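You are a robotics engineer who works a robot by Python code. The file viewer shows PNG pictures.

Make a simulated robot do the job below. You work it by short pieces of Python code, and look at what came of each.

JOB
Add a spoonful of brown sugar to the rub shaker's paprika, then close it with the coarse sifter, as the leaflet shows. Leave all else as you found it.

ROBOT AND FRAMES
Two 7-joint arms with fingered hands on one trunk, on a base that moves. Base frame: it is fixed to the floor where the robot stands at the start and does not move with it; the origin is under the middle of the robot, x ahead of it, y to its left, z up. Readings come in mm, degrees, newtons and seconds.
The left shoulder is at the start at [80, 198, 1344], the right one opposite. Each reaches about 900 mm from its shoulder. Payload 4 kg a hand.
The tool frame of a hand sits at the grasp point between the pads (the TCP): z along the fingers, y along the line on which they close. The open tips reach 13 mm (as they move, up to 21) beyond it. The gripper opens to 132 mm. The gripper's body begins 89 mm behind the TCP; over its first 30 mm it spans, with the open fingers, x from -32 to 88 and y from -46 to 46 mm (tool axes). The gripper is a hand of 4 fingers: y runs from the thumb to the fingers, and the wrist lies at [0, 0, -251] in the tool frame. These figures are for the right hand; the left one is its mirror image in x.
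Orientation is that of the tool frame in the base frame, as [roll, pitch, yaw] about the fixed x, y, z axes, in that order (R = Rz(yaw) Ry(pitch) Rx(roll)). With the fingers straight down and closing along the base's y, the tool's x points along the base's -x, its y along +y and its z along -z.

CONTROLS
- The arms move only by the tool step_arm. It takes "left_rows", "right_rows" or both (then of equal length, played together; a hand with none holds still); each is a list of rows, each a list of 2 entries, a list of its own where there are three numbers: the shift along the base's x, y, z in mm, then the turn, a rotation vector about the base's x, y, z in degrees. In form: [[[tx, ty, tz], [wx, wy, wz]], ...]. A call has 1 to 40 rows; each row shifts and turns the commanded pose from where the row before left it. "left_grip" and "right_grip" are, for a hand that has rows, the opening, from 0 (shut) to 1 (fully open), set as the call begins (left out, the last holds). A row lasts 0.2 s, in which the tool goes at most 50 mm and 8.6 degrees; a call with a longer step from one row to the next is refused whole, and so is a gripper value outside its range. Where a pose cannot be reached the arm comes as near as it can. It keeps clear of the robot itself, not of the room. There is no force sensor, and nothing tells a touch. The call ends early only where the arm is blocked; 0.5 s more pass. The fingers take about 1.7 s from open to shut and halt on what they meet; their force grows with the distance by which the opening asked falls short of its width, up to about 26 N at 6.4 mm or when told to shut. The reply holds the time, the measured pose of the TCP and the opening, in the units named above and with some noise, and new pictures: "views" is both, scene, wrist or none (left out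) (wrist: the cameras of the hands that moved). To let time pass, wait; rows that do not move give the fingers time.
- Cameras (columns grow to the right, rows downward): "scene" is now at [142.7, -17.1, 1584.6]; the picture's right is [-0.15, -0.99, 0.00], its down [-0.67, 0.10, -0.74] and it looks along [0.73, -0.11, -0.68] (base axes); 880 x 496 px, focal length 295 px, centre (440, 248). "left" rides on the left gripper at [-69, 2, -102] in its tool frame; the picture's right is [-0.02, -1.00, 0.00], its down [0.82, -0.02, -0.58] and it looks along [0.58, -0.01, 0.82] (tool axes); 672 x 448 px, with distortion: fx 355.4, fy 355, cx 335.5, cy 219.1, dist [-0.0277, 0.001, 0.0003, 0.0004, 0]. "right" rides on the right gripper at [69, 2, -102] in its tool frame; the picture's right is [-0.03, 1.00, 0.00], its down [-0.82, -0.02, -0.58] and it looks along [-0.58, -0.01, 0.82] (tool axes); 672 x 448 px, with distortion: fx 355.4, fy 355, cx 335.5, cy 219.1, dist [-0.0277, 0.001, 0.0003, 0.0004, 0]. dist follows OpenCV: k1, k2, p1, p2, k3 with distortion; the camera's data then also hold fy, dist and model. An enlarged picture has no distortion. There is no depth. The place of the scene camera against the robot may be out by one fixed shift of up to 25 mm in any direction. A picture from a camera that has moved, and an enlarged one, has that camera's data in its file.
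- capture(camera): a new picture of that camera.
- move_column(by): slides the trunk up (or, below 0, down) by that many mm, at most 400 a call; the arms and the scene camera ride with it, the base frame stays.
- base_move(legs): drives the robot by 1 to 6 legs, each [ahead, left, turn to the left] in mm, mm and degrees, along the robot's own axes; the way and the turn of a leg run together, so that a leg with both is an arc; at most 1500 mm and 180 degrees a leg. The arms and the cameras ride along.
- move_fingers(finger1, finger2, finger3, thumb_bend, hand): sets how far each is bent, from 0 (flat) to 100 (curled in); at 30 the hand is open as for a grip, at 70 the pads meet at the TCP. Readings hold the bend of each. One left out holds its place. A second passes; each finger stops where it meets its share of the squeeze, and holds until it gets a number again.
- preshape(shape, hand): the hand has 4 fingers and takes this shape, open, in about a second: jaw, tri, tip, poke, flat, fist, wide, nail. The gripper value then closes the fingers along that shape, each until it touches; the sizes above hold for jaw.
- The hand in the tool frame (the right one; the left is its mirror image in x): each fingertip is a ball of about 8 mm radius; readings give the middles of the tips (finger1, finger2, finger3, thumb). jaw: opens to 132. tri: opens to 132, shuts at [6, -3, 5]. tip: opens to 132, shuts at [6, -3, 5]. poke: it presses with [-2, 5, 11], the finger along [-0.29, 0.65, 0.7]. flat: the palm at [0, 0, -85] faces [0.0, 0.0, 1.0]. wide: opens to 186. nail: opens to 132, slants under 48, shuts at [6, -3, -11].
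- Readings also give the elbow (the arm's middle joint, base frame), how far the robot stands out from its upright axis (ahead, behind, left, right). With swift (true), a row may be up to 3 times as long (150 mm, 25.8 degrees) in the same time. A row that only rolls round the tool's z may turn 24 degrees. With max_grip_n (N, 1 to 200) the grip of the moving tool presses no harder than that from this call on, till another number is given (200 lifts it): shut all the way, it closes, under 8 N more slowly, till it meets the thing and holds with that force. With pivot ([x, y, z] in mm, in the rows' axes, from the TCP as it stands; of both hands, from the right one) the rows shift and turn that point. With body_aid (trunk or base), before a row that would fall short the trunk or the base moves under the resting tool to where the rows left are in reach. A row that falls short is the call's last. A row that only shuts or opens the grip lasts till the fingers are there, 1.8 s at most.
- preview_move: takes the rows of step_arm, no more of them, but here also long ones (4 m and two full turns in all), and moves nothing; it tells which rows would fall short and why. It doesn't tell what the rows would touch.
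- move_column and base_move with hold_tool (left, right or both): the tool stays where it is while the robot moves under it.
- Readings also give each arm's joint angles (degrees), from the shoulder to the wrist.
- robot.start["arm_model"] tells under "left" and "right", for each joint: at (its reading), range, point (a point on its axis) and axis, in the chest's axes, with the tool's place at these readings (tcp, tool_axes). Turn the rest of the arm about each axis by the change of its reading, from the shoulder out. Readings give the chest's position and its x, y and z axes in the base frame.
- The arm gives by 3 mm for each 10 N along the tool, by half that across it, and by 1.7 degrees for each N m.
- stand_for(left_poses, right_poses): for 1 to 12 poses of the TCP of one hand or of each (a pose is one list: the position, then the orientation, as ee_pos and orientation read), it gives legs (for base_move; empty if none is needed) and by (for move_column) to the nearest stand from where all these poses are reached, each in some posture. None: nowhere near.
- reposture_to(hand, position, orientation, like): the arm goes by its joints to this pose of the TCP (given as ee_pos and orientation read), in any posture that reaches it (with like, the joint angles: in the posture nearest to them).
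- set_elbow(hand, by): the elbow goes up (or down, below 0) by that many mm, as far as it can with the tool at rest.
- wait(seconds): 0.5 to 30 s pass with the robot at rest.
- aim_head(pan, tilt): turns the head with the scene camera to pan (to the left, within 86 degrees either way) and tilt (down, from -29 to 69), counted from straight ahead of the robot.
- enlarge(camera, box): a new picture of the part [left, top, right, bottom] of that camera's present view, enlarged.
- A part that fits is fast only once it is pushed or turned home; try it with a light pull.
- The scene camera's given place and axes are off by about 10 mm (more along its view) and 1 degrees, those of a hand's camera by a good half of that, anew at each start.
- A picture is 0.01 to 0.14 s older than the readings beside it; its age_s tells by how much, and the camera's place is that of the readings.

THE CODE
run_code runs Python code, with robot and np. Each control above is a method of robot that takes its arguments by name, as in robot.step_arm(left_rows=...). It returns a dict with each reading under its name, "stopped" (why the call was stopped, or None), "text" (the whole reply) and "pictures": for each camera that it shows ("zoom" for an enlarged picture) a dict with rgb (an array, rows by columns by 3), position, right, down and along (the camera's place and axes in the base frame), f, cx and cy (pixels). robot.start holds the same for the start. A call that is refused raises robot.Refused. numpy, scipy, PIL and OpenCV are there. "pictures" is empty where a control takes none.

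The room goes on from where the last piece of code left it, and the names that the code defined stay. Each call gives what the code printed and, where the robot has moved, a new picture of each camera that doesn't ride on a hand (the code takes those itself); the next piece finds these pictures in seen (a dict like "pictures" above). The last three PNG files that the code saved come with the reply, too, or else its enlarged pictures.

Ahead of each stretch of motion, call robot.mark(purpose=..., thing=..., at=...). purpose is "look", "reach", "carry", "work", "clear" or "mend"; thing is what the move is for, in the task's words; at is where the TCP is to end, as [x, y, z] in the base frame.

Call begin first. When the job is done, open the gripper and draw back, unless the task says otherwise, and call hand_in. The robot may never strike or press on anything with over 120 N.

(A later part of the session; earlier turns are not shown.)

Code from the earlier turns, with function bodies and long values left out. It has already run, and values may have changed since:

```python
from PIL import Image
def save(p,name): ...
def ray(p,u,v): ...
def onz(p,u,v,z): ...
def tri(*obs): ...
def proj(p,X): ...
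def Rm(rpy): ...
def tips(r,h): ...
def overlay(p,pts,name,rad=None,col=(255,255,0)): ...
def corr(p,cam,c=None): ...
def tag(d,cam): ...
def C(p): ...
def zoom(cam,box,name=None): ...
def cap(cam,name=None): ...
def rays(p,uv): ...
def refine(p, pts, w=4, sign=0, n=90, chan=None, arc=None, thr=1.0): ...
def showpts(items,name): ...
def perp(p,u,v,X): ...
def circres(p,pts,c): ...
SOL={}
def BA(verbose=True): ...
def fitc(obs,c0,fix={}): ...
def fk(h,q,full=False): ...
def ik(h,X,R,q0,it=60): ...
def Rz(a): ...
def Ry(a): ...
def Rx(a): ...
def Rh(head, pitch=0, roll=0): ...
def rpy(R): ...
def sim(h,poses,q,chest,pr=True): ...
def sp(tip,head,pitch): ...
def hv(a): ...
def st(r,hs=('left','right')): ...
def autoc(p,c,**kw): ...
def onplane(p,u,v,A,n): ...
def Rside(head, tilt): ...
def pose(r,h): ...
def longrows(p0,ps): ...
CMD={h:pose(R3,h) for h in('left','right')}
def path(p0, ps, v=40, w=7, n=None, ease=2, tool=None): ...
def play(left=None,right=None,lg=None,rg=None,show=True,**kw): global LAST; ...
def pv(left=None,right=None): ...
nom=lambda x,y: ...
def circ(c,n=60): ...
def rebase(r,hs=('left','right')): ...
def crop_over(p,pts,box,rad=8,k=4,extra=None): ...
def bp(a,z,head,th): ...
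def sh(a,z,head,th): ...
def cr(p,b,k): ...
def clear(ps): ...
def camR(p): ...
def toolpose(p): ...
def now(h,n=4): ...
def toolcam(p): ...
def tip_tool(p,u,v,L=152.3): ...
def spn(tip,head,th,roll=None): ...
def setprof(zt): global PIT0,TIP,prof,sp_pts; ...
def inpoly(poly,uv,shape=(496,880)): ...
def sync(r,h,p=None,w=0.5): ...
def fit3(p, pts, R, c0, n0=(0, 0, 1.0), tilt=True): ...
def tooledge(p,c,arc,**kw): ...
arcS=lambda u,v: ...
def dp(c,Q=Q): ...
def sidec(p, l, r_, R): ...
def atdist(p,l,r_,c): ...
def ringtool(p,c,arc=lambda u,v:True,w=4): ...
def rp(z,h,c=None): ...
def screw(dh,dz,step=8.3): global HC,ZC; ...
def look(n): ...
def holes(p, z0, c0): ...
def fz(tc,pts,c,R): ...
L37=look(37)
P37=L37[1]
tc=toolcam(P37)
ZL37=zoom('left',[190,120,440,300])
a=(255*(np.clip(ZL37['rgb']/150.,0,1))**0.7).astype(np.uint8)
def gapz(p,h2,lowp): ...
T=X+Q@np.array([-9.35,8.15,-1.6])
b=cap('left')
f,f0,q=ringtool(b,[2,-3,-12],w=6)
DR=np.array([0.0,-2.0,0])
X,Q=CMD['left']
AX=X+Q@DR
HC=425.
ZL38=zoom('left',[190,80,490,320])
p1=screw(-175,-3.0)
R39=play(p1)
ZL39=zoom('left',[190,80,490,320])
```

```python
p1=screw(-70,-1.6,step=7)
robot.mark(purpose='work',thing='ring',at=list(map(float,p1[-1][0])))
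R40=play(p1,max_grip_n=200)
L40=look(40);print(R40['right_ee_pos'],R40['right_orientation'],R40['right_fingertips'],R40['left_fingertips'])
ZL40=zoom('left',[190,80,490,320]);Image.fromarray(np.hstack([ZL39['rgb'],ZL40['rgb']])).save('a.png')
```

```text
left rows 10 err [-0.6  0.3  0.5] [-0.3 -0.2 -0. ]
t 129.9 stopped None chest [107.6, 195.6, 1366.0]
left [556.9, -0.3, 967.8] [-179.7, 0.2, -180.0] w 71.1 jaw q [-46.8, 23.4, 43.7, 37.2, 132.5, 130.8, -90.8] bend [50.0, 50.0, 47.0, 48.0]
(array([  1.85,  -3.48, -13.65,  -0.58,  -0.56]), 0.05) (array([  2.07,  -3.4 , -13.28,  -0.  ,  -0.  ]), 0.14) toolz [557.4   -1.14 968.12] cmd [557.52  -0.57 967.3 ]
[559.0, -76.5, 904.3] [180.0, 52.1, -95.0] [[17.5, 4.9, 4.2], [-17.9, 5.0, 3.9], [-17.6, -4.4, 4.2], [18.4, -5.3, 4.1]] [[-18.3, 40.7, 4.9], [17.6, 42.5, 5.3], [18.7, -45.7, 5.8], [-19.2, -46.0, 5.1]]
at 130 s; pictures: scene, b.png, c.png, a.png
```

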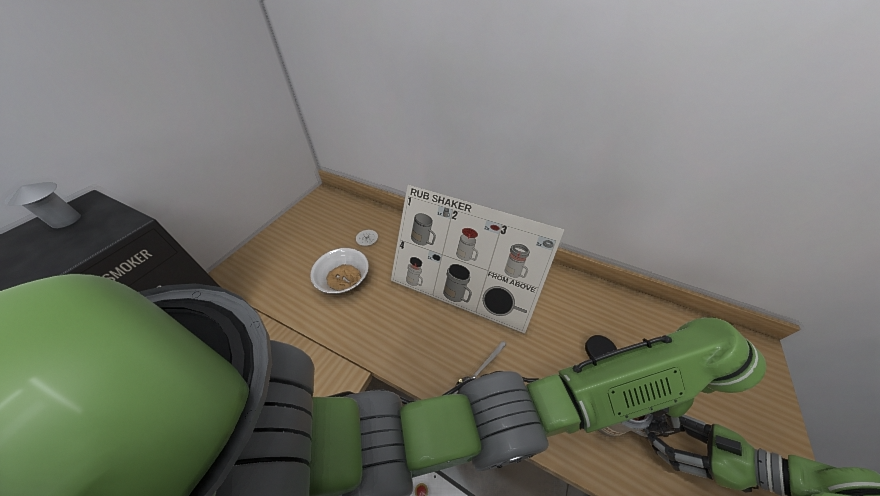

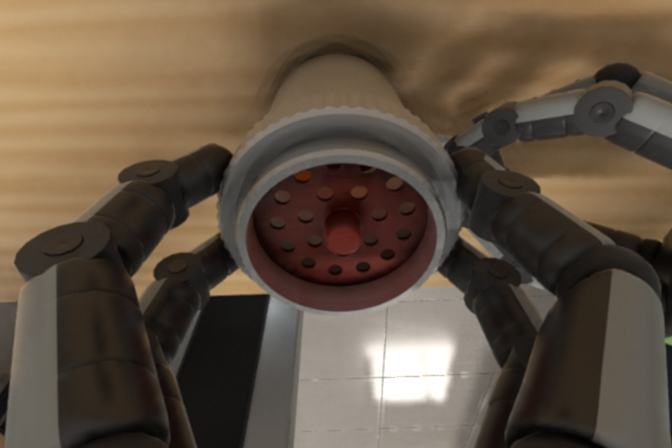

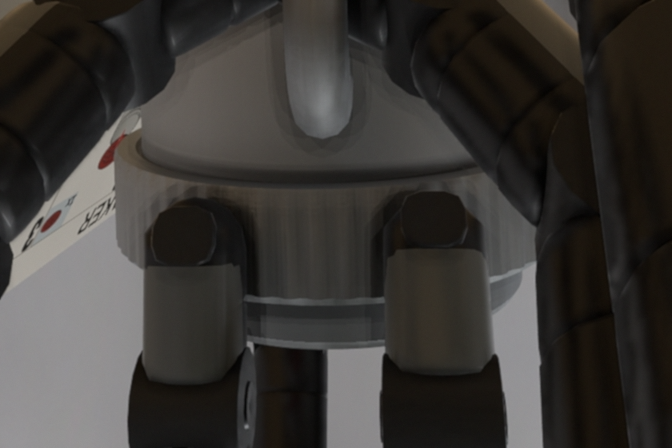

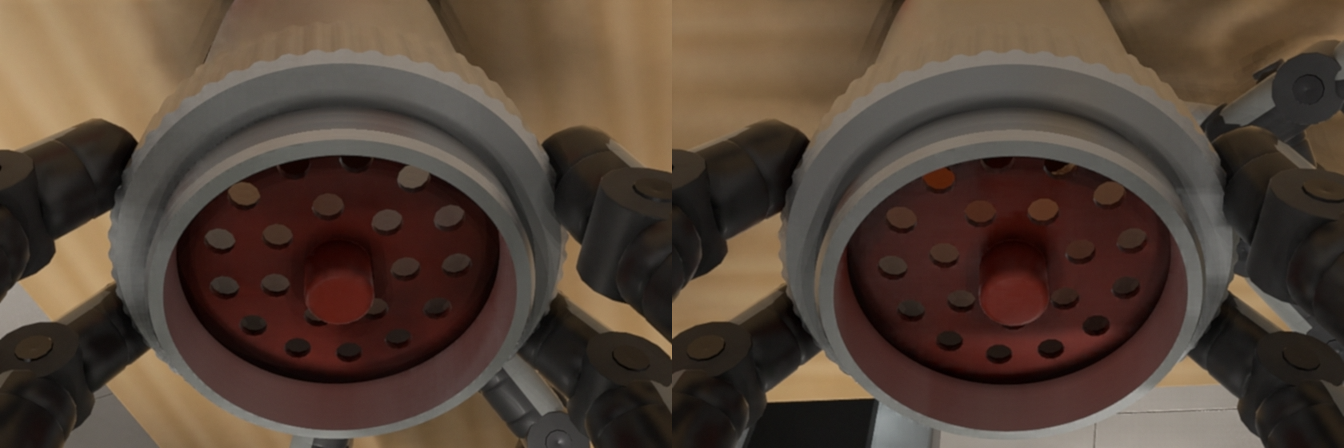

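```python
p1=screw(-45,-0.6,step=6)
robot.mark(purpose='work',thing='ring',at=list(map(float,p1[-1][0])))
R41=play(p1)
L41=look(41);print(R41['right_ee_pos'],R41['right_orientation'],R41['right_fingertips'],R41['left_fingertips'])
ZL41=zoom('left',[190,80,490,320]);Image.fromarray(np.hstack([ZL40['rgb'],ZL41['rgb']])).save('a.png')
```

```text
left rows 8 err [ 0.4  0.9 -0.3] [-0.4  0.2 -0. ]
t 132.0 stopped None chest [107.6, 195.6, 1365.9]
left [559.3, -0.3, 966.4] [-179.6, 0.1, 135.0] w 71.1 jaw q [-46.6, 23.0, 48.8, 29.9, 135.3, 126.9, -133.6] bend [50.0, 50.0, 47.0, 48.0]
(array([  1.87,  -3.52, -13.66,  -0.46,  -0.71]), 0.05) (array([  2.15,  -3.47, -13.17,  -0.  ,  -0.  ]), 0.14) toolz [560.69  -0.28 967.76] cmd [558.94  -1.16 966.7 ]
[559.1, -76.1, 904.5] [179.9, 52.1, -95.0] [[18.1, 5.4, 4.1], [-17.9, 5.0, 3.9], [-17.6, -4.4, 4.2], [18.4, -5.3, 4.1]] [[-18.3, 40.7, 4.9], [17.6, 42.5, 5.3], [18.7, -45.7, 5.8], [-19.2, -46.0, 5.1]]
at 132 s; pictures: scene, b.png, c.png, a.png
```

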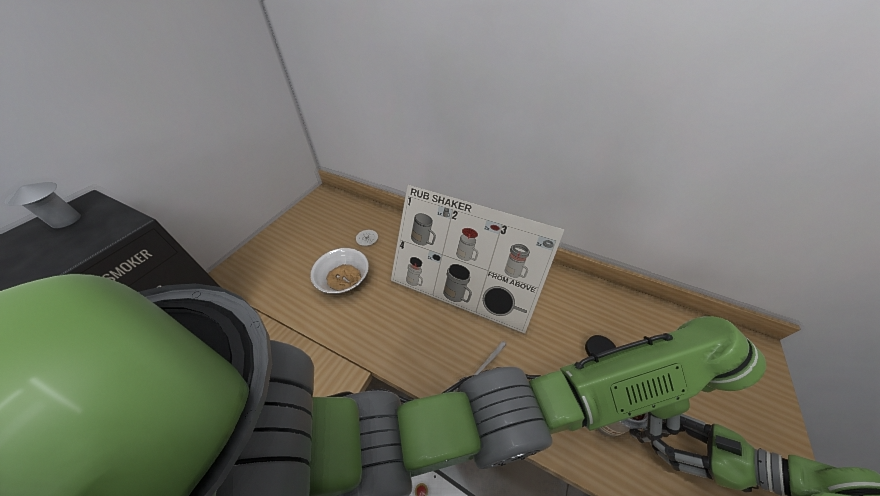

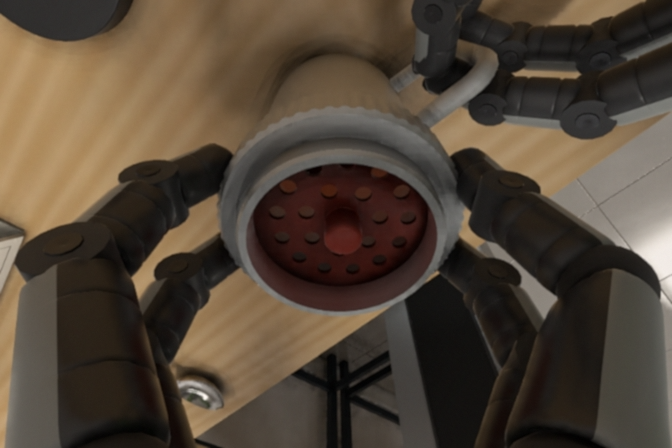

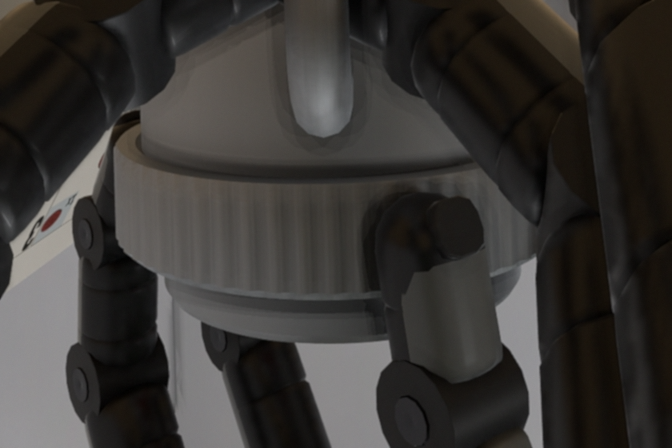

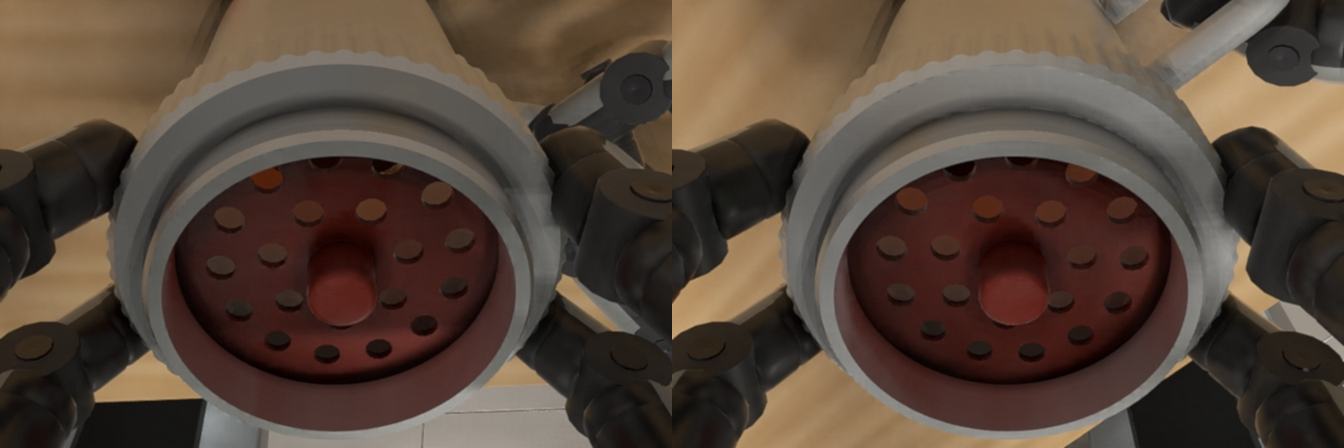

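```python
def gap2(p,h,l):
    tc=toolcam(p);fs=fit3(tc,h,23.15,[0,0,2],tilt=False);fl=fit3(tc,l,30.9,[0,0,0],tilt=False);print('sifter',fs,'flange',fl,'gap',round(fs[0][2]-fl[0][2],2))
gap2(ZL41,[(240,201),(220,247),(229,293),(261,329),(307,349),(358,352),(408,335),(445,301),(461,257),(450,208)],[(176,240),(185,295),(220,342),(275,374),(335,383),(395,375),(450,345),(488,300),(500,250)])
p1=screw(-32,-0.4,step=5.5);pv(p1)
robot.mark(purpose='work',thing='ring',at=list(map(float,p1[-1][0])))
R42=play(p1)
L42=look(42);print(R42['right_ee_pos'],R42['right_orientation'],R42['right_fingertips'],R42['left_fingertips'])
ZL42=zoom('left',[190,80,490,320]);Image.fromarray(np.hstack([ZL41['rgb'],ZL42['rgb']])).save('a.png')
```

```text
sifter (array([ 0.56, -4.15, -0.  , -0.  ,  0.  ]), 0.1) flange (array([ 1.19, -3.66, -0.75,  0.  ,  0.  ]), 0.11) gap 0.75
every row is in reach
left fingertips at the last pose, as now bent (base frame): [[603.0, -10.0, 961.0], [596.0, 25.0, 960.0], [510.0, 5.0, 961.0], [520.0, -31.0, 961.0]]
left rows 6 err [1.  0.9 0.6] [-0.2  0.4  0.1]
t 133.7 stopped None chest [107.4, 195.5, 1365.9]
left [560.5, -1.2, 966.9] [-179.6, 0.1, 103.1] w 71.1 jaw q [-46.6, 23.5, 51.9, 24.3, 137.0, 124.1, -163.7] bend [50.0, 50.0, 47.0, 48.0]
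(array([  1.91,  -3.57, -13.64,  -0.52,  -0.85]), 0.04) (array([  2.25,  -3.51, -13.05,  -0.  ,  -0.  ]), 0.16) toolz [560.62  -1.7  967.39] cmd [559.47  -2.12 966.3 ]
[559.0, -76.1, 904.6] [180.0, 52.1, -95.0] [[17.8, 4.3, 4.2], [-17.9, 5.0, 3.9], [-17.6, -4.4, 4.2], [18.4, -5.3, 4.1]] [[-18.3, 40.7, 4.9], [17.6, 42.5, 5.3], [18.7, -45.7, 5.8], [-19.2, -46.0, 5.1]]
at 134 s; pictures: scene, b.png, c.png, a.png
```

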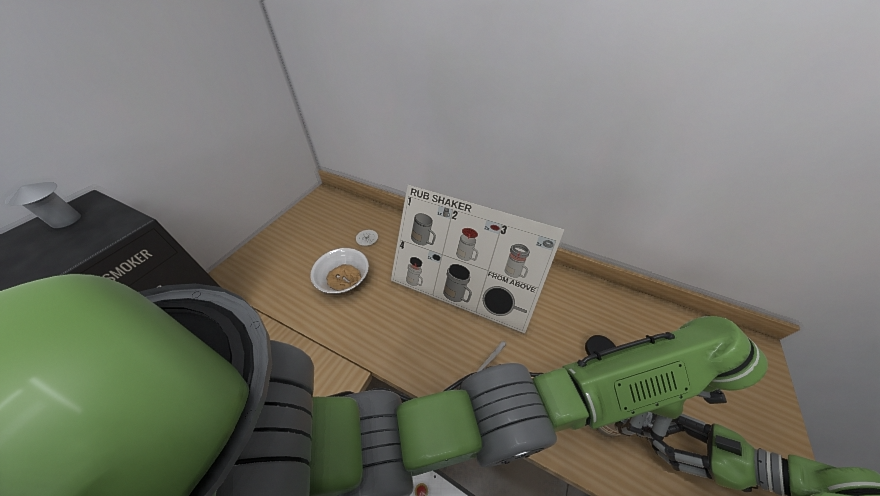

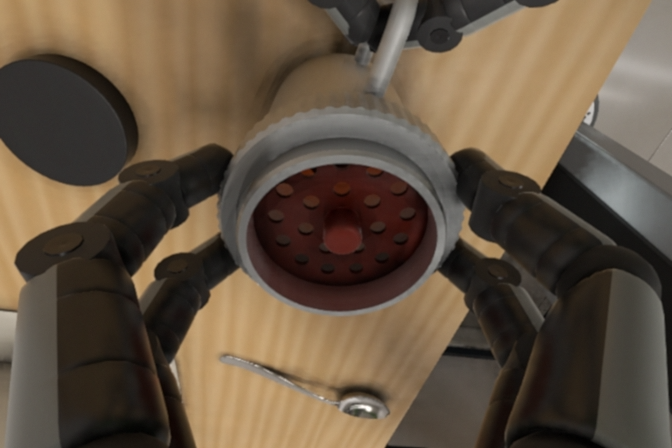

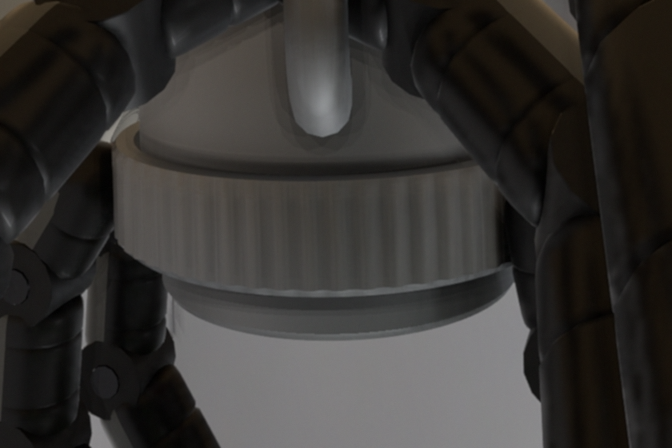

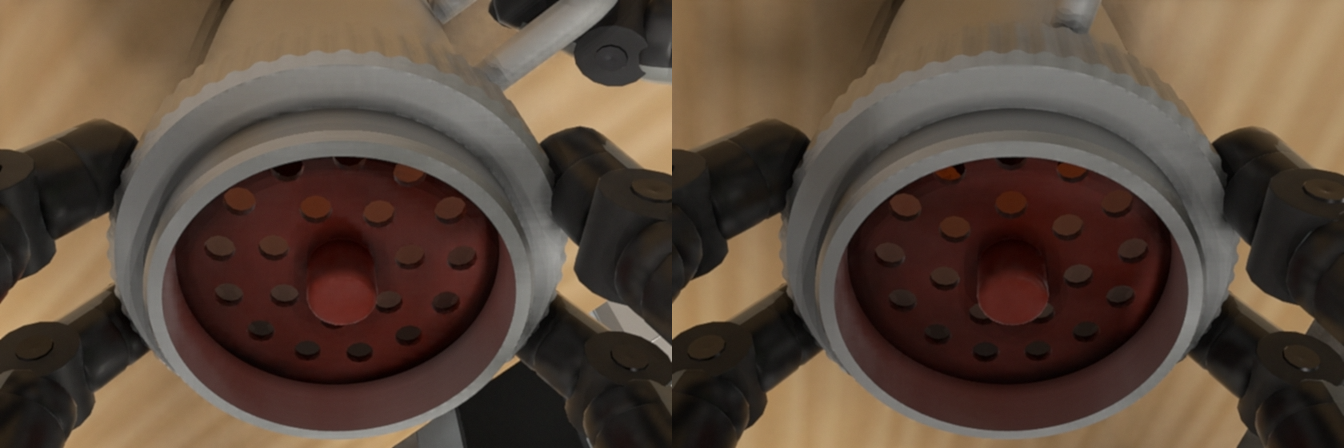

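```python
X,Q=CMD['left'];C0=np.array([AX[0]+0.5,AX[1]+0.3,967.3])
rows=[(X+[0,0,.8],Q),(C0,Q),(C0,Q)]
wts=np.array([8,16]+[22]*5+[12,6.]);wts*=150/wts.sum()
rows+=[(C0,Rh(HC+a)) for a in np.cumsum(wts)]
HC+=150;R=Rh(HC);rows.append((C0-R@DR,R))
robot.mark(purpose='work',thing='ring',at=list(map(float,rows[-1][0])))
R43=play(rows,lg=99/132)
b=cap('left','a.png');f,f0,q=ringtool(b,[2,-3.5,-13],w=8);print(f,f0)
if np.linalg.norm(f[0][:2]-[1.9,-3.5])<3 and f[1]<0.2:
    R43=play([CMD['left']]*2,lg=0)
    L43=look(43);ZL43=zoom('left',[190,80,490,320])
```

```text
left rows 13 err [-0.1  0.3 -1.6] [-0.1 -0.3  0. ]
t 138.0 stopped None chest [107.6, 195.5, 1365.9]
left [556.0, -1.4, 965.7] [-179.7, 0.0, -107.0] w 98.3 jaw q [-47.1, 26.6, 32.6, 48.4, 128.2, 136.8, -21.7] bend [40.0, 40.0, 40.0, 40.0]
(array([  2.11,  -3.01, -14.23,  -0.4 ,  -0.68]), 0.07) (array([  2.38,  -2.96, -13.77,  -0.  ,  -0.  ]), 0.14)
left rows 2 err [-0.   0.3 -1.8] [-0.1 -0.3 -0.1]
t 139.8 stopped None chest [107.8, 195.4, 1365.9]
left [556.1, -1.4, 965.5] [-179.7, 0.0, -107.1] w 70.5 jaw q [-47.1, 26.6, 32.7, 48.4, 128.3, 136.7, -21.8] bend [50.0, 50.0, 48.0, 48.0]
(array([  2.04,  -3.08, -14.75,  -0.44,  -0.6 ]), 0.09) (array([  2.29,  -3.01, -14.32,  -0.  ,  -0.  ]), 0.14) toolz [555.82  -0.85 965.59] cmd [556.11  -1.69 967.3 ]
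at 140 s; pictures: scene, a.png, b.png, c.png
```

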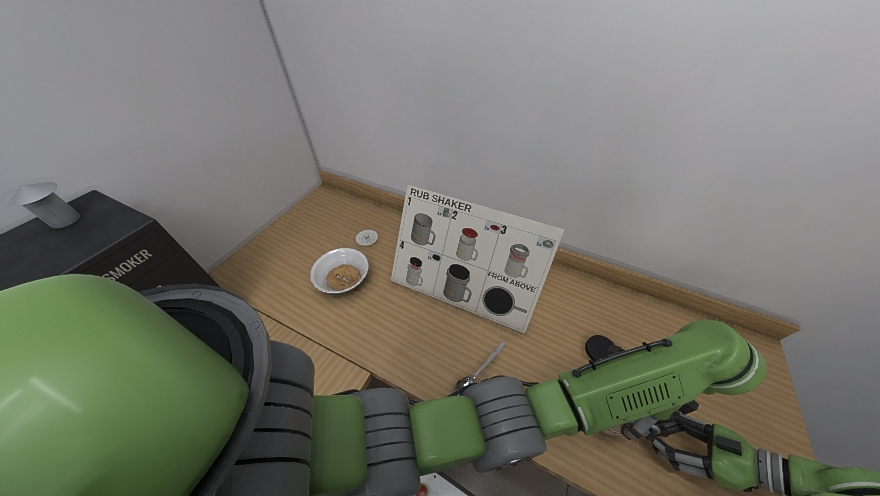

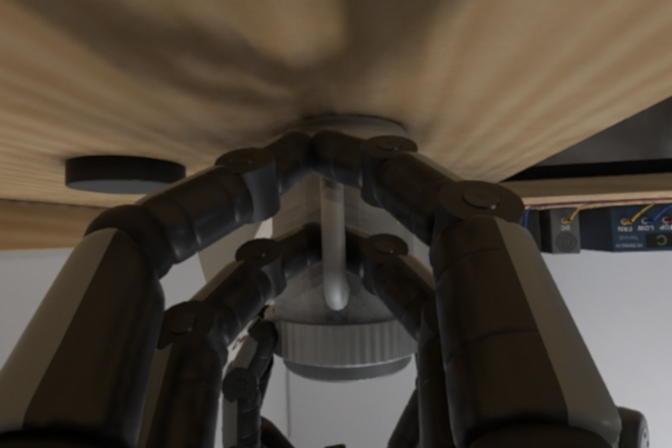

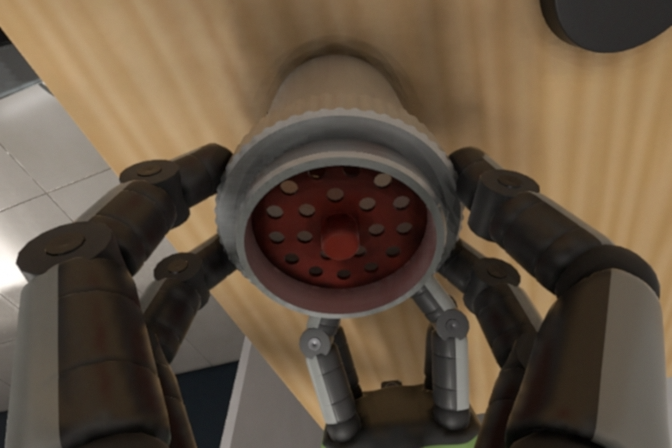

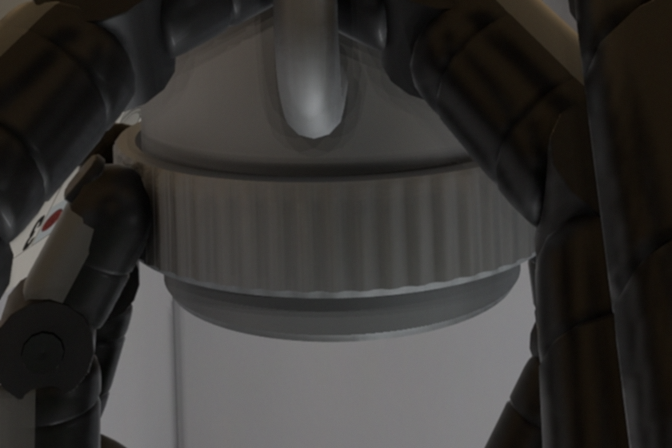

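```python
DR=np.array([0.1,-1.6,0]);X,Q=CMD['left'];AX=X+Q@DR;ZC=AX[2]
p1=screw(-55,-1.0,step=6.2)
robot.mark(purpose='work',thing='ring',at=list(map(float,p1[-1][0])))
R44=play(p1)
L44=look(44);print(R44['right_ee_pos'],R44['right_orientation'],R44['right_fingertips'],R44['left_fingertips'])
ZL44=zoom('left',[190,80,490,320]);Image.fromarray(np.hstack([ZL43['rgb'],ZL44['rgb']])).save('a.png')
```

```text
left rows 9 err [-1.1  0.4 -0.3] [-0.3 -0.2 -0.2]
t 142.2 stopped None chest [107.8, 195.4, 1365.9]
left [556.1, -0.3, 966.0] [-179.7, 0.1, -162.2] w 70.5 jaw q [-46.9, 24.1, 40.2, 41.0, 131.3, 132.5, -74.0] bend [50.0, 50.0, 48.0, 48.0]
(array([  1.99,  -3.08, -14.68,  -0.5 ,  -0.57]), 0.05) (array([  2.22,  -3.01, -14.28,  -0.  ,  -0.  ]), 0.13) toolz [556.64  -0.63 966.08] cmd [557.21  -0.7  966.3 ]
[559.1, -76.3, 904.5] [-179.9, 52.3, -95.0] [[17.8, 4.3, 4.2], [-17.6, 5.3, 4.0], [-17.6, -4.4, 4.2], [18.4, -5.3, 4.1]] [[-17.9, 40.8, 5.5], [17.9, 42.3, 5.6], [17.7, -44.7, 5.9], [-19.5, -44.8, 5.0]]
at 142 s; pictures: scene, b.png, c.png, a.png
```

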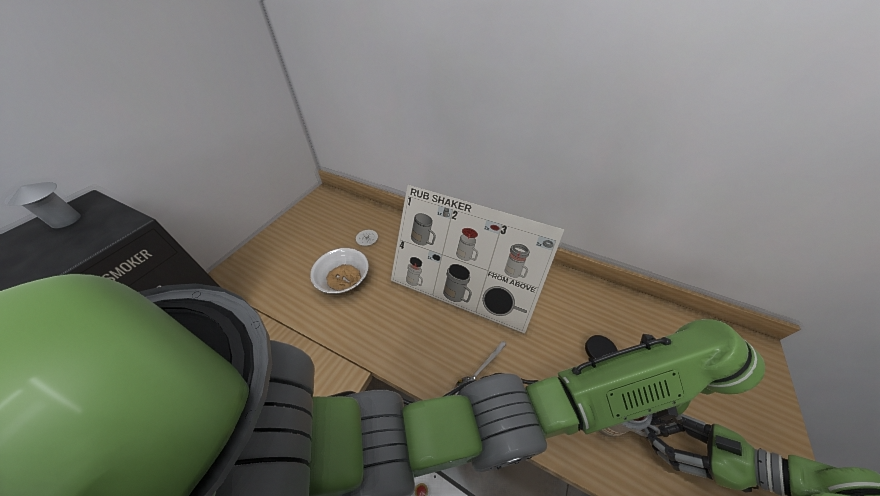

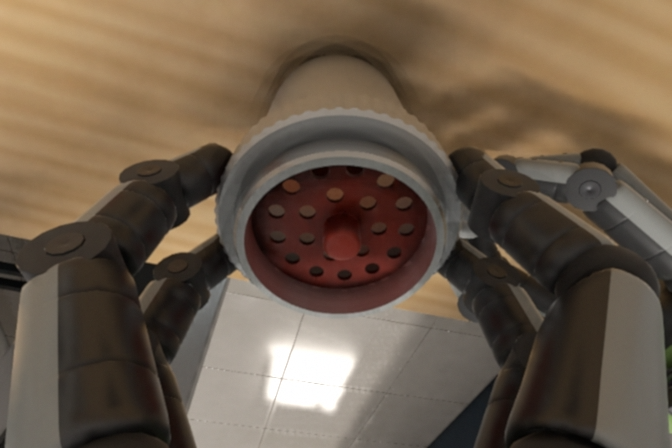

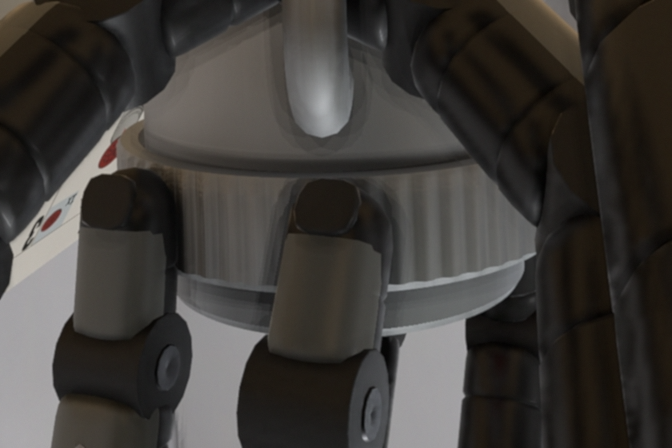

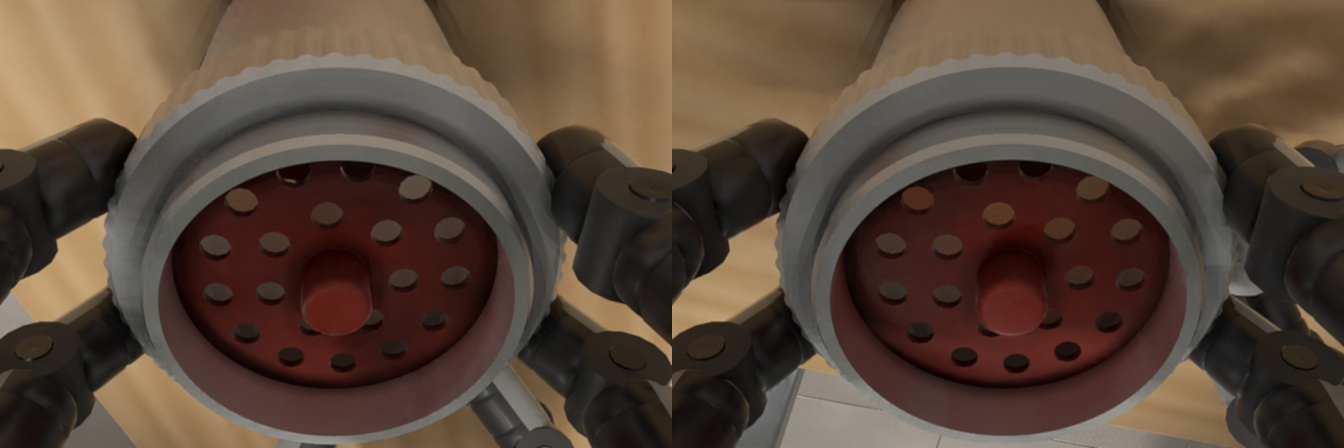

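```python
p1=screw(-45,-0.5,step=5.7)
robot.mark(purpose='work',thing='ring',at=list(map(float,p1[-1][0])))
R45=play(p1)
L45=look(45);print(R45['right_ee_pos'],R45['right_orientation'],R45['right_fingertips'],R45['left_fingertips'])
ZL45=zoom('left',[190,80,490,320]);Image.fromarray(np.hstack([ZL44['rgb'],ZL45['rgb']])).save('a.png')
```

```text
left rows 8 err [ 0.1  0.8 -1.6] [-0.5  0.1 -0. ]
t 144.2 stopped None chest [107.7, 195.4, 1365.9]
left [558.5, -0.1, 964.2] [-179.5, 0.1, 153.0] w 70.5 jaw q [-46.5, 23.2, 45.6, 34.2, 134.3, 128.6, -116.6] bend [50.0, 50.0, 48.0, 48.0]
(array([  1.93,  -3.18, -14.7 ,  -0.58,  -0.71]), 0.05) (array([  2.23,  -3.11, -14.21,  -0.  ,  -0.  ]), 0.15) toolz [558.83  -0.7  965.  ] cmd [558.43  -0.87 965.8 ]
[559.1, -76.0, 904.6] [180.0, 52.3, -95.0] [[17.8, 4.3, 4.2], [-17.6, 5.3, 4.0], [-17.6, -4.4, 4.2], [18.4, -5.3, 4.1]] [[-17.9, 40.8, 5.5], [17.9, 42.3, 5.6], [17.7, -44.7, 5.9], [-18.8, -45.2, 4.9]]
at 144 s; pictures: scene, b.png, c.png, a.png
```

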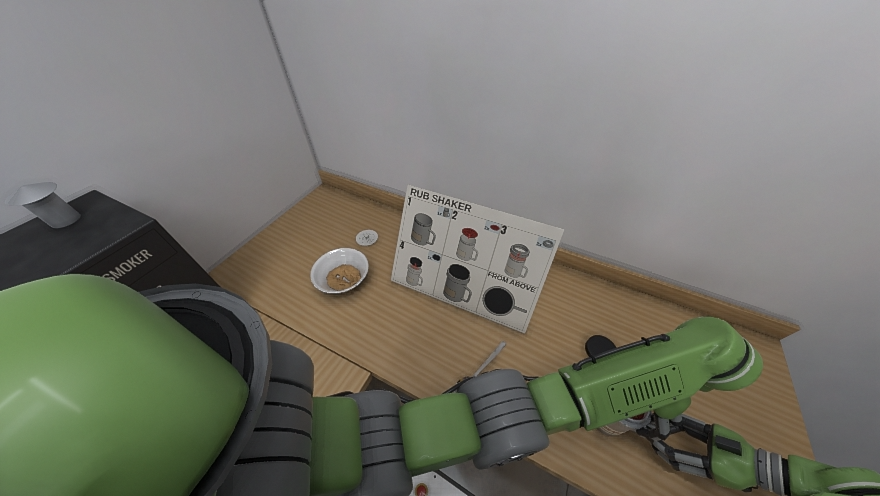

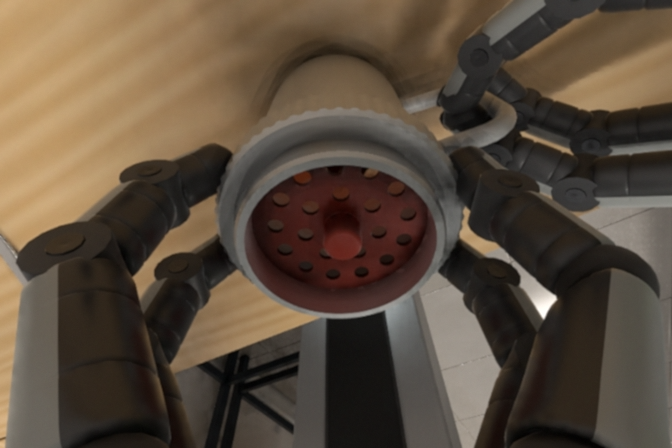

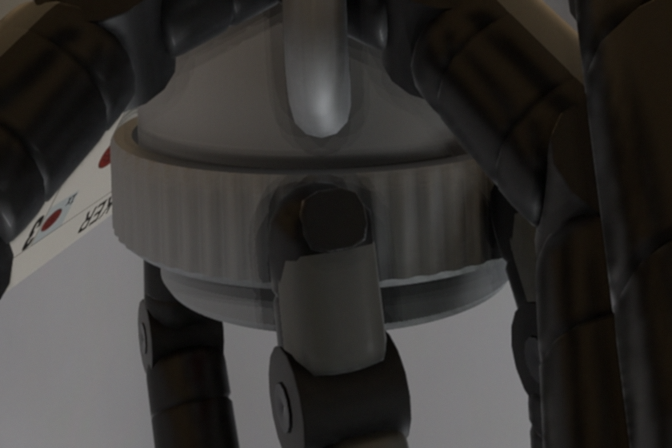

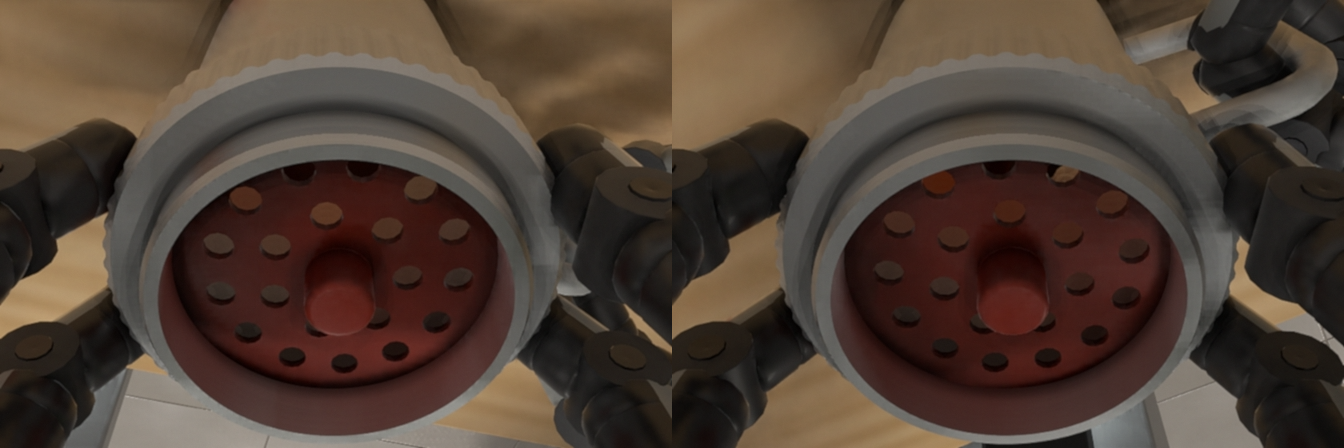

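```python
p1=screw(-45,-0.3,step=5.7)
robot.mark(purpose='work',thing='ring',at=list(map(float,p1[-1][0])))
R46=play(p1)
L46=look(46);print(R46['right_ee_pos'],R46['right_orientation'],R46['right_fingertips'],R46['left_fingertips'])
ZL46=zoom('left',[190,80,490,320]);Image.fromarray(np.hstack([ZL45['rgb'],ZL46['rgb']])).save('a.png')
```

```text
left rows 8 err [ 3.6 -0.9  0.9] [-0.3 -0.9  1.8]
t 146.3 stopped None chest [107.1, 195.4, 1365.5]
left [562.8, -2.8, 966.4] [179.3, 0.6, 109.8] w 70.0 jaw q [-46.7, 23.3, 50.0, 27.3, 136.4, 124.0, -157.0] bend [50.0, 50.0, 48.0, 48.0]
(array([  1.58,  -2.98, -14.54,  -1.12,  -2.12]), 0.04) (array([  2.47,  -2.86, -13.06,  -0.  ,  -0.  ]), 0.39) toolz [563.27  -3.3  966.98] cmd [559.16  -1.85 965.5 ]
[557.6, -72.9, 904.1] [179.9, 52.2, -95.2] [[17.8, 4.3, 4.2], [-18.0, 10.3, 5.8], [-17.6, 2.7, 1.5], [18.4, -5.3, 4.1]] [[-18.3, 42.4, 5.4], [17.9, 42.3, 5.6], [18.1, -43.7, 6.0], [-19.5, -43.9, 4.7]]
at 146 s; pictures: scene, b.png, c.png, a.png
```

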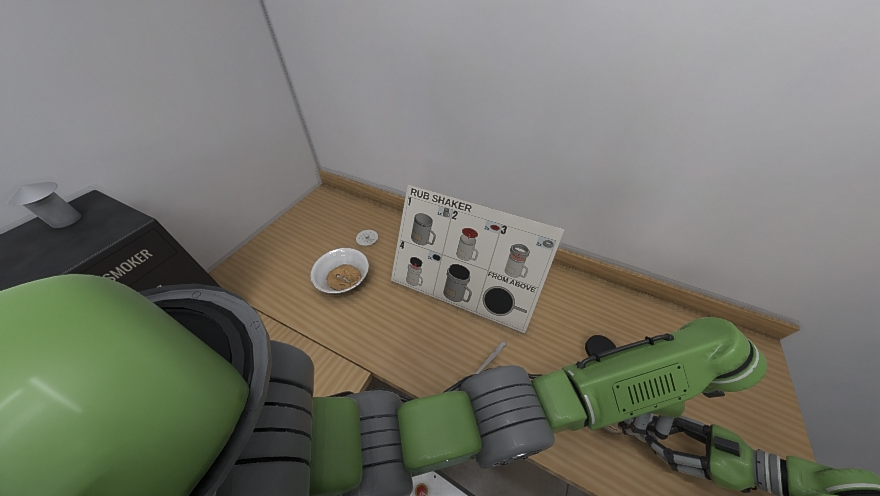

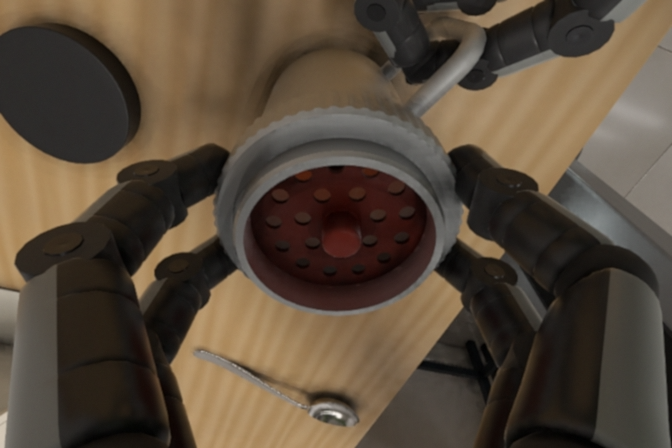

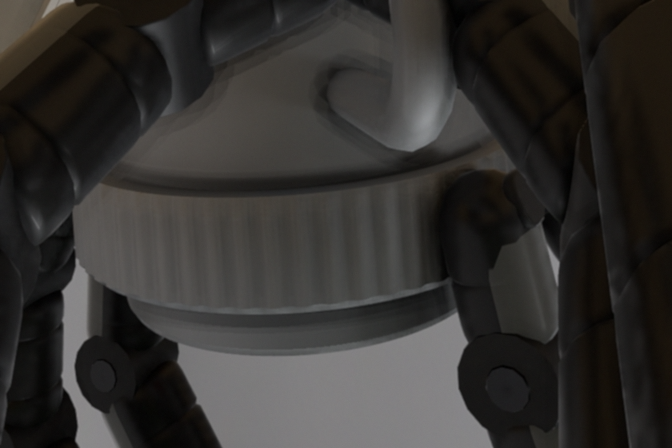

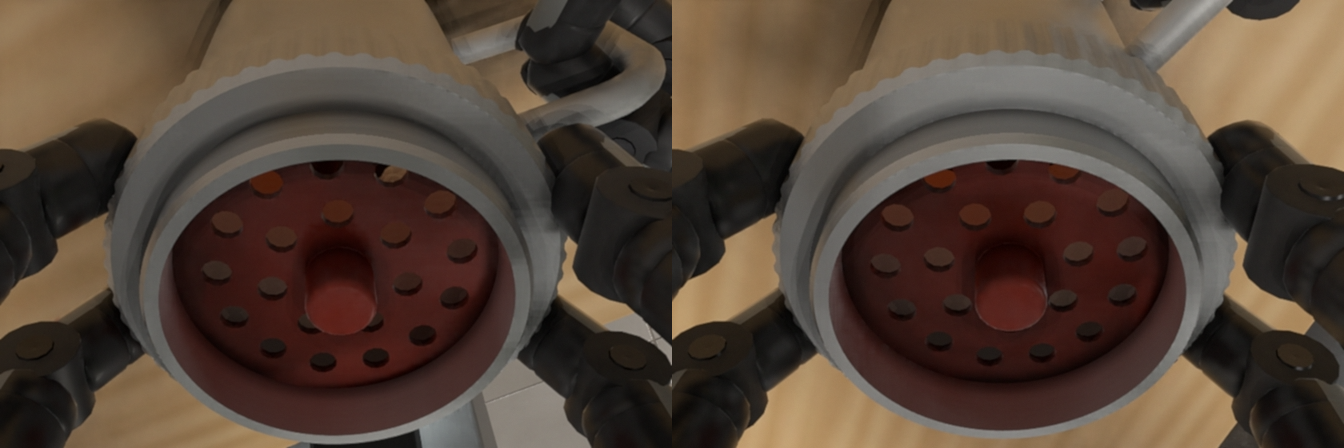

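```python
p1=screw(15,0.8,step=5)
robot.mark(purpose='work',thing='ring',at=list(map(float,p1[-1][0])))
R47=play(p1)
L47=look(47);print(R47['right_ee_pos'],R47['right_orientation'],R47['right_fingertips'],R47['left_fingertips'])
ZL47=zoom('left',[190,80,490,320]);Image.fromarray(np.hstack([ZL46['rgb'],ZL47['rgb']])).save('a.png')
```

```text
left rows 3 err [ 0.3 -0.1 -1.3] [-0.1  0.  -0. ]
t 147.4 stopped None chest [106.8, 194.6, 1366.1]
left [559.3, -1.6, 965.0] [-179.9, 0.1, 123.0] w 70.3 jaw q [-46.7, 23.0, 48.9, 29.4, 135.5, 126.0, -144.9] bend [50.0, 50.0, 48.0, 48.0]
(array([  1.62,  -3.08, -14.6 ,  -0.7 ,  -1.29]), 0.04) (array([  2.13,  -3.  , -13.73,  -0.  ,  -0.  ]), 0.24) toolz [560.6   -2.59 965.75] cmd [559.01  -1.46 966.3 ]
[558.8, -74.9, 906.1] [179.9, 52.1, -95.1] [[17.8, 4.3, 4.2], [-18.2, 6.7, 5.4], [-17.6, 0.1, 2.4], [18.4, -5.3, 4.1]] [[-18.3, 42.4, 5.4], [17.9, 42.3, 5.6], [18.2, -44.1, 5.2], [-18.9, -44.6, 5.4]]
at 147 s; pictures: scene, b.png, c.png, a.png
```

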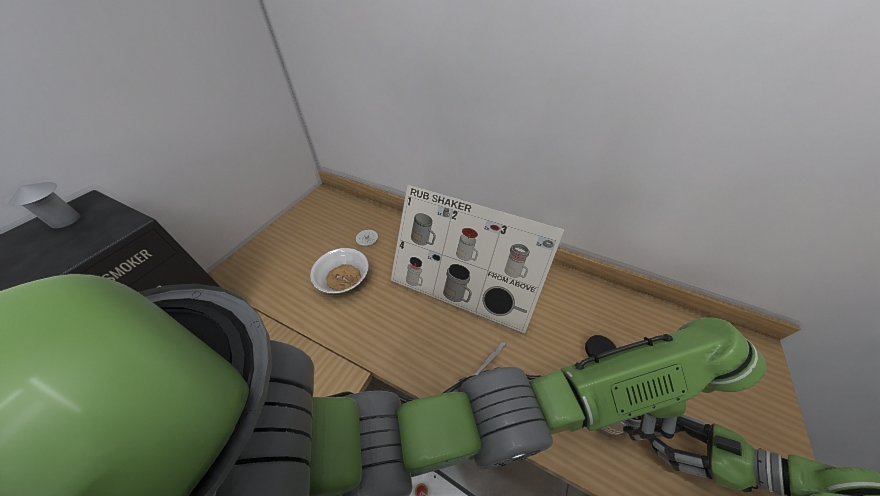

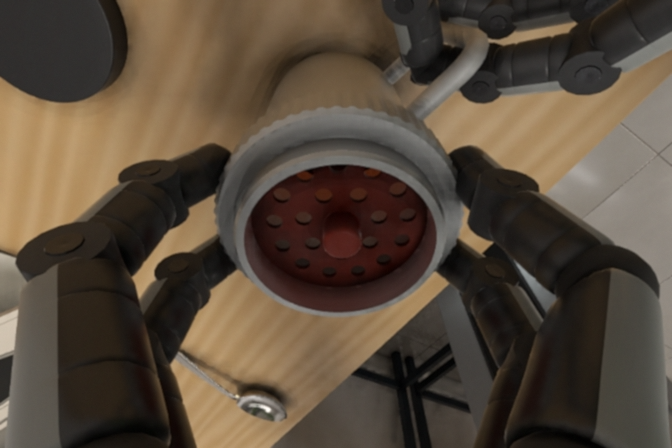

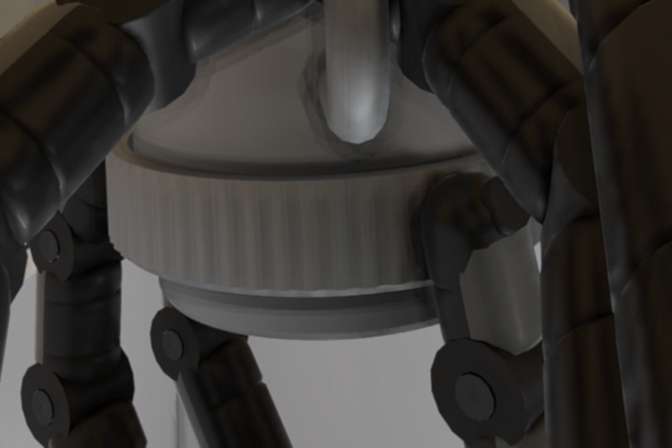

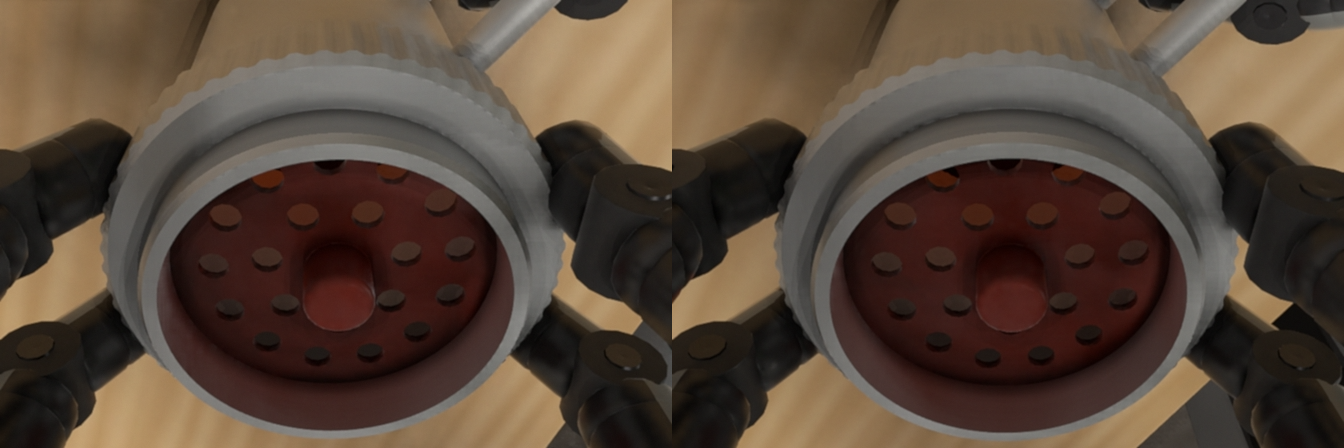

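```python
cp_=SOL['cap'];print(cp_)
m=autoc(L42[1],cp_,sign=1,w=5,arc=lambda u,v:v>110 and u<125 and v>u*0.9+30);print(len(m[1]),fitc([m],cp_,{2:cp_[2],3:cp_[3]}))
CPc=np.array([cp_[0],cp_[1],0]);HCp=50.
Xl,Ql=CMD['left'];Xr,Qr=CMD['right']
lw=[(Xl+[0,0,42],Rh(HC+4)),([550,90,1010],Rh(200,-15)),([545,172,985],Rh(272,-45))]
rw=[(Xr-Qr[:,2]*50,Qr),([625,-115,965],Rside(72,58)),([695,-25,950],Rside(56,83)),(CPc+[0,0,915],Rside(HCp,90))]
pl_=path(CMD['left'],lw,v=35,w=8.2,ease=2);pr_=path(CMD['right'],rw,v=35,w=7,ease=2);print(len(pl_),len(pr_))
n=max(len(pl_),len(pr_));pl_=[CMD['left']]*4+path(CMD['left'],lw,v=35,w=8.2,ease=2,n=n);pr_=[CMD['right']]*4+path(CMD['right'],rw,v=35,w=7,ease=2,n=n)
pv(pl_,pr_)
CH=np.array(R47['chest position']);sim('left',lw,R47['left_joint angles'],CH);sim('right',rw+[(CPc+[0,0,876],Rside(HCp,90)),([640,20,1005],Rside(HCp,90)),([558,-2,1005],Rside(HCp,90))],R47['right_joint angles'],CH)
```

```text
[712.14  35.56 874.87  37.81]
31 (array([712.66,  35.84, 874.87,  37.81]), 0.22)
22 14
left hand would fall short: row 24, 25 (row 24: joint 5 at its end (1 is at the shoulder); short by 4.0 mm and 4.0 degrees; another posture of the arm reaches the last pose; with body_aid the robot looks for a place from which the rows are in reach)
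left fingertips at the last pose, as now bent (base frame): [[503.0, 180.0, 968.0], [504.0, 154.0, 994.0], [591.0, 157.0, 994.0], [589.0, 183.0, 968.0]]
right fingertips at the last pose, as now bent (base frame): [[697.0, 24.0, 910.0], [718.0, 53.0, 909.0], [723.0, 49.0, 912.0], [705.0, 17.0, 910.0]]
[ 559.   -1. 1008.] [ -47.   23.   55.   27.  131.  134. -146.] 0.0 elb [ 350.  219. 1213.]
[ 550.   90. 1010.] [ -33.   13.   61.   35.  123.  160. -102.] 0.0 elb [ 360.  278. 1190.]
[545. 172. 985.] [-11.  -0.  11. 117. 163. 141. -22.] 46.2 elb [ 252.  380. 1041.]
[ 555. -114.  937.] [ 41.   2.  54.  33. 155. 160. -95.] 0.0 elb [ 309. -111. 1134.]
[ 625. -115.  965.] [ 31.   2.  51.  54. 157. 144. -59.] 0.0 elb [ 324.  -86. 1126.]
[695. -25. 950.] [  6.  12.  44.  53. 138. 133. -18.] 0.0 elb [ 378.  -22. 1137.]
[712.  36. 915.] [ -4.  22.  33.  46. 136. 126.  -0.] 0.0 elb [ 407.   13. 1144.]
[712.  36. 876.] [ -4.  24.  27.  45. 141. 117.   5.] 0.0 elb [ 406.   13. 1134.]
[ 640.   20. 1005.] [ -3.  -1.  66.  51. 114. 154. -23.] 0.0 elb [ 349.    5. 1159.]
[ 558.   -2. 1005.] [ -0. -27.  82.  61. 110. 159. -30.] 0.0 elb [ 269.   -3. 1151.]
at 147 s; pictures: scene
```

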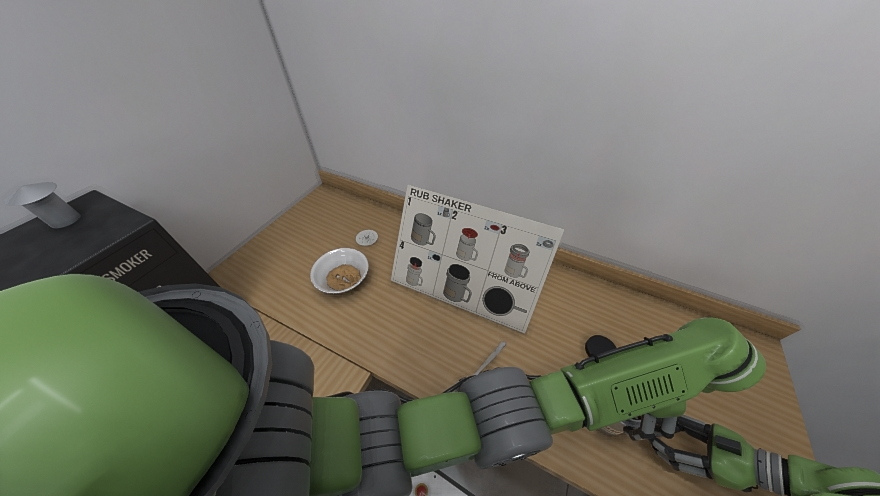

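```python
lw=[(Xl+[0,0,42],Rh(HC+4)),([560,95,1005],Rh(195,-6)),([572,185,965],Rh(262,-26))]
n=len(path(CMD['left'],lw,v=35,w=8.2,ease=2))
pl_=[CMD['left']]*4+path(CMD['left'],lw,v=35,w=8.2,ease=2,n=n);pr_=[CMD['right']]*4+path(CMD['right'],rw,v=35,w=7,ease=2,n=n)
pv(pl_,pr_);sim('left',lw,R47['left_joint angles'],CH)
print(np.c_[[x for x,_ in pl_],[x for x,_ in pr_]].round()[::2])
```

```text
every row is in reach
left fingertips at the last pose, as now bent (base frame): [[532.0, 205.0, 952.0], [528.0, 173.0, 968.0], [614.0, 161.0, 968.0], [618.0, 194.0, 952.0]]
right fingertips at the last pose, as now bent (base frame): [[697.0, 24.0, 910.0], [718.0, 53.0, 909.0], [723.0, 49.0, 912.0], [705.0, 17.0, 910.0]]
[ 559.   -1. 1008.] [ -47.   23.   55.   27.  131.  134. -146.] 0.0 elb [ 350.  219. 1213.]
[ 560.   95. 1005.] [ -36.    9.   62.   40.  121.  153. -101.] 0.0 elb [ 344.  277. 1179.]
[572. 185. 965.] [-14.  -1.  37.  81. 150. 146. -41.] 0.0 elb [ 307.  362. 1084.]
[[ 559.   -1.  966.  559.  -75.  906.]
 [ 559.   -1.  966.  559.  -75.  906.]
 [ 559.   -1.  977.  558.  -80.  910.]
 [ 559.    1. 1008.  556. -109.  930.]
 [ 559.   21. 1008.  573. -115.  953.]
 [ 559.   45. 1007.  598. -115.  961.]
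 [ 560.   71. 1006.  622. -115.  965.]
 [ 560.   94. 1005.  643. -107.  964.]
 [ 561.  116. 1001.  663.  -85.  961.]
 [ 563.  137.  994.  682.  -53.  956.]
 [ 567.  156.  983.  699.  -16.  947.]
 [ 570.  176.  971.  709.   19.  926.]
 [ 572.  185.  965.  712.   36.  915.]]
at 147 s; pictures: scene
```

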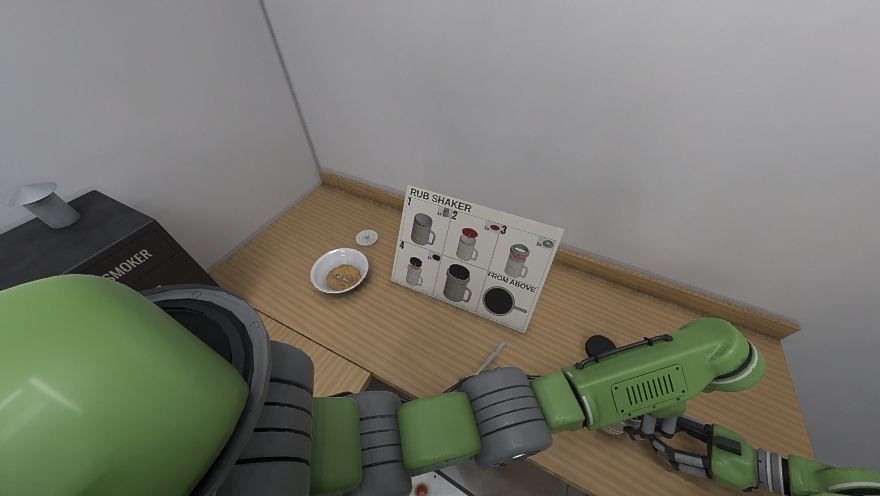

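```python
robot.mark(purpose='clear',thing='rub shaker',at=list(map(float,pl_[7][0])))
r=play(pl_[:4],pr_[:4],lg=1.0,rg=94/132,max_grip_n=200,show=False)
robot.mark(purpose='reach',thing='cap',at=list(map(float,pr_[-1][0])))
R48=play(pl_[4:],pr_[4:])
P48=cap('left','a.png');PR48=cap('right','b.png');Z48=zoom('scene',[570,370,690,450],'c.png')
```

```text
left rows 4 err [ 0.1  0.3 -0.9] [-0.1  0.1 -0. ]
right rows 4 err [-0.2 -0.5  0.5] [ 0.2  0.  -0. ]
left rows 21 err [ 0.9  1.8 -0.5] [ 0.2 -0.1  0. ]
right rows 21 err [ 0.4 -0.1 -0.7] [-0.2  0.1  0.1]
t 155.0 stopped None chest [108.2, 196.3, 1358.6]
left [572.9, 186.8, 964.5] [-179.9, -25.8, -98.0] w 131.6 jaw q [-14.4, -7.1, 51.0, 70.8, 152.7, 140.7, -37.9] bend [30.0, 29.0, 30.0, 30.0]
right [712.5, 35.5, 914.3] [-180.0, -0.2, -129.9] w 93.4 jaw q [-3.7, 22.7, 30.4, 50.1, 133.2, 129.6, -2.9] bend [42.0, 42.0, 42.0, 42.0]
at 155 s; pictures: scene, a.png, b.png, c.png
```

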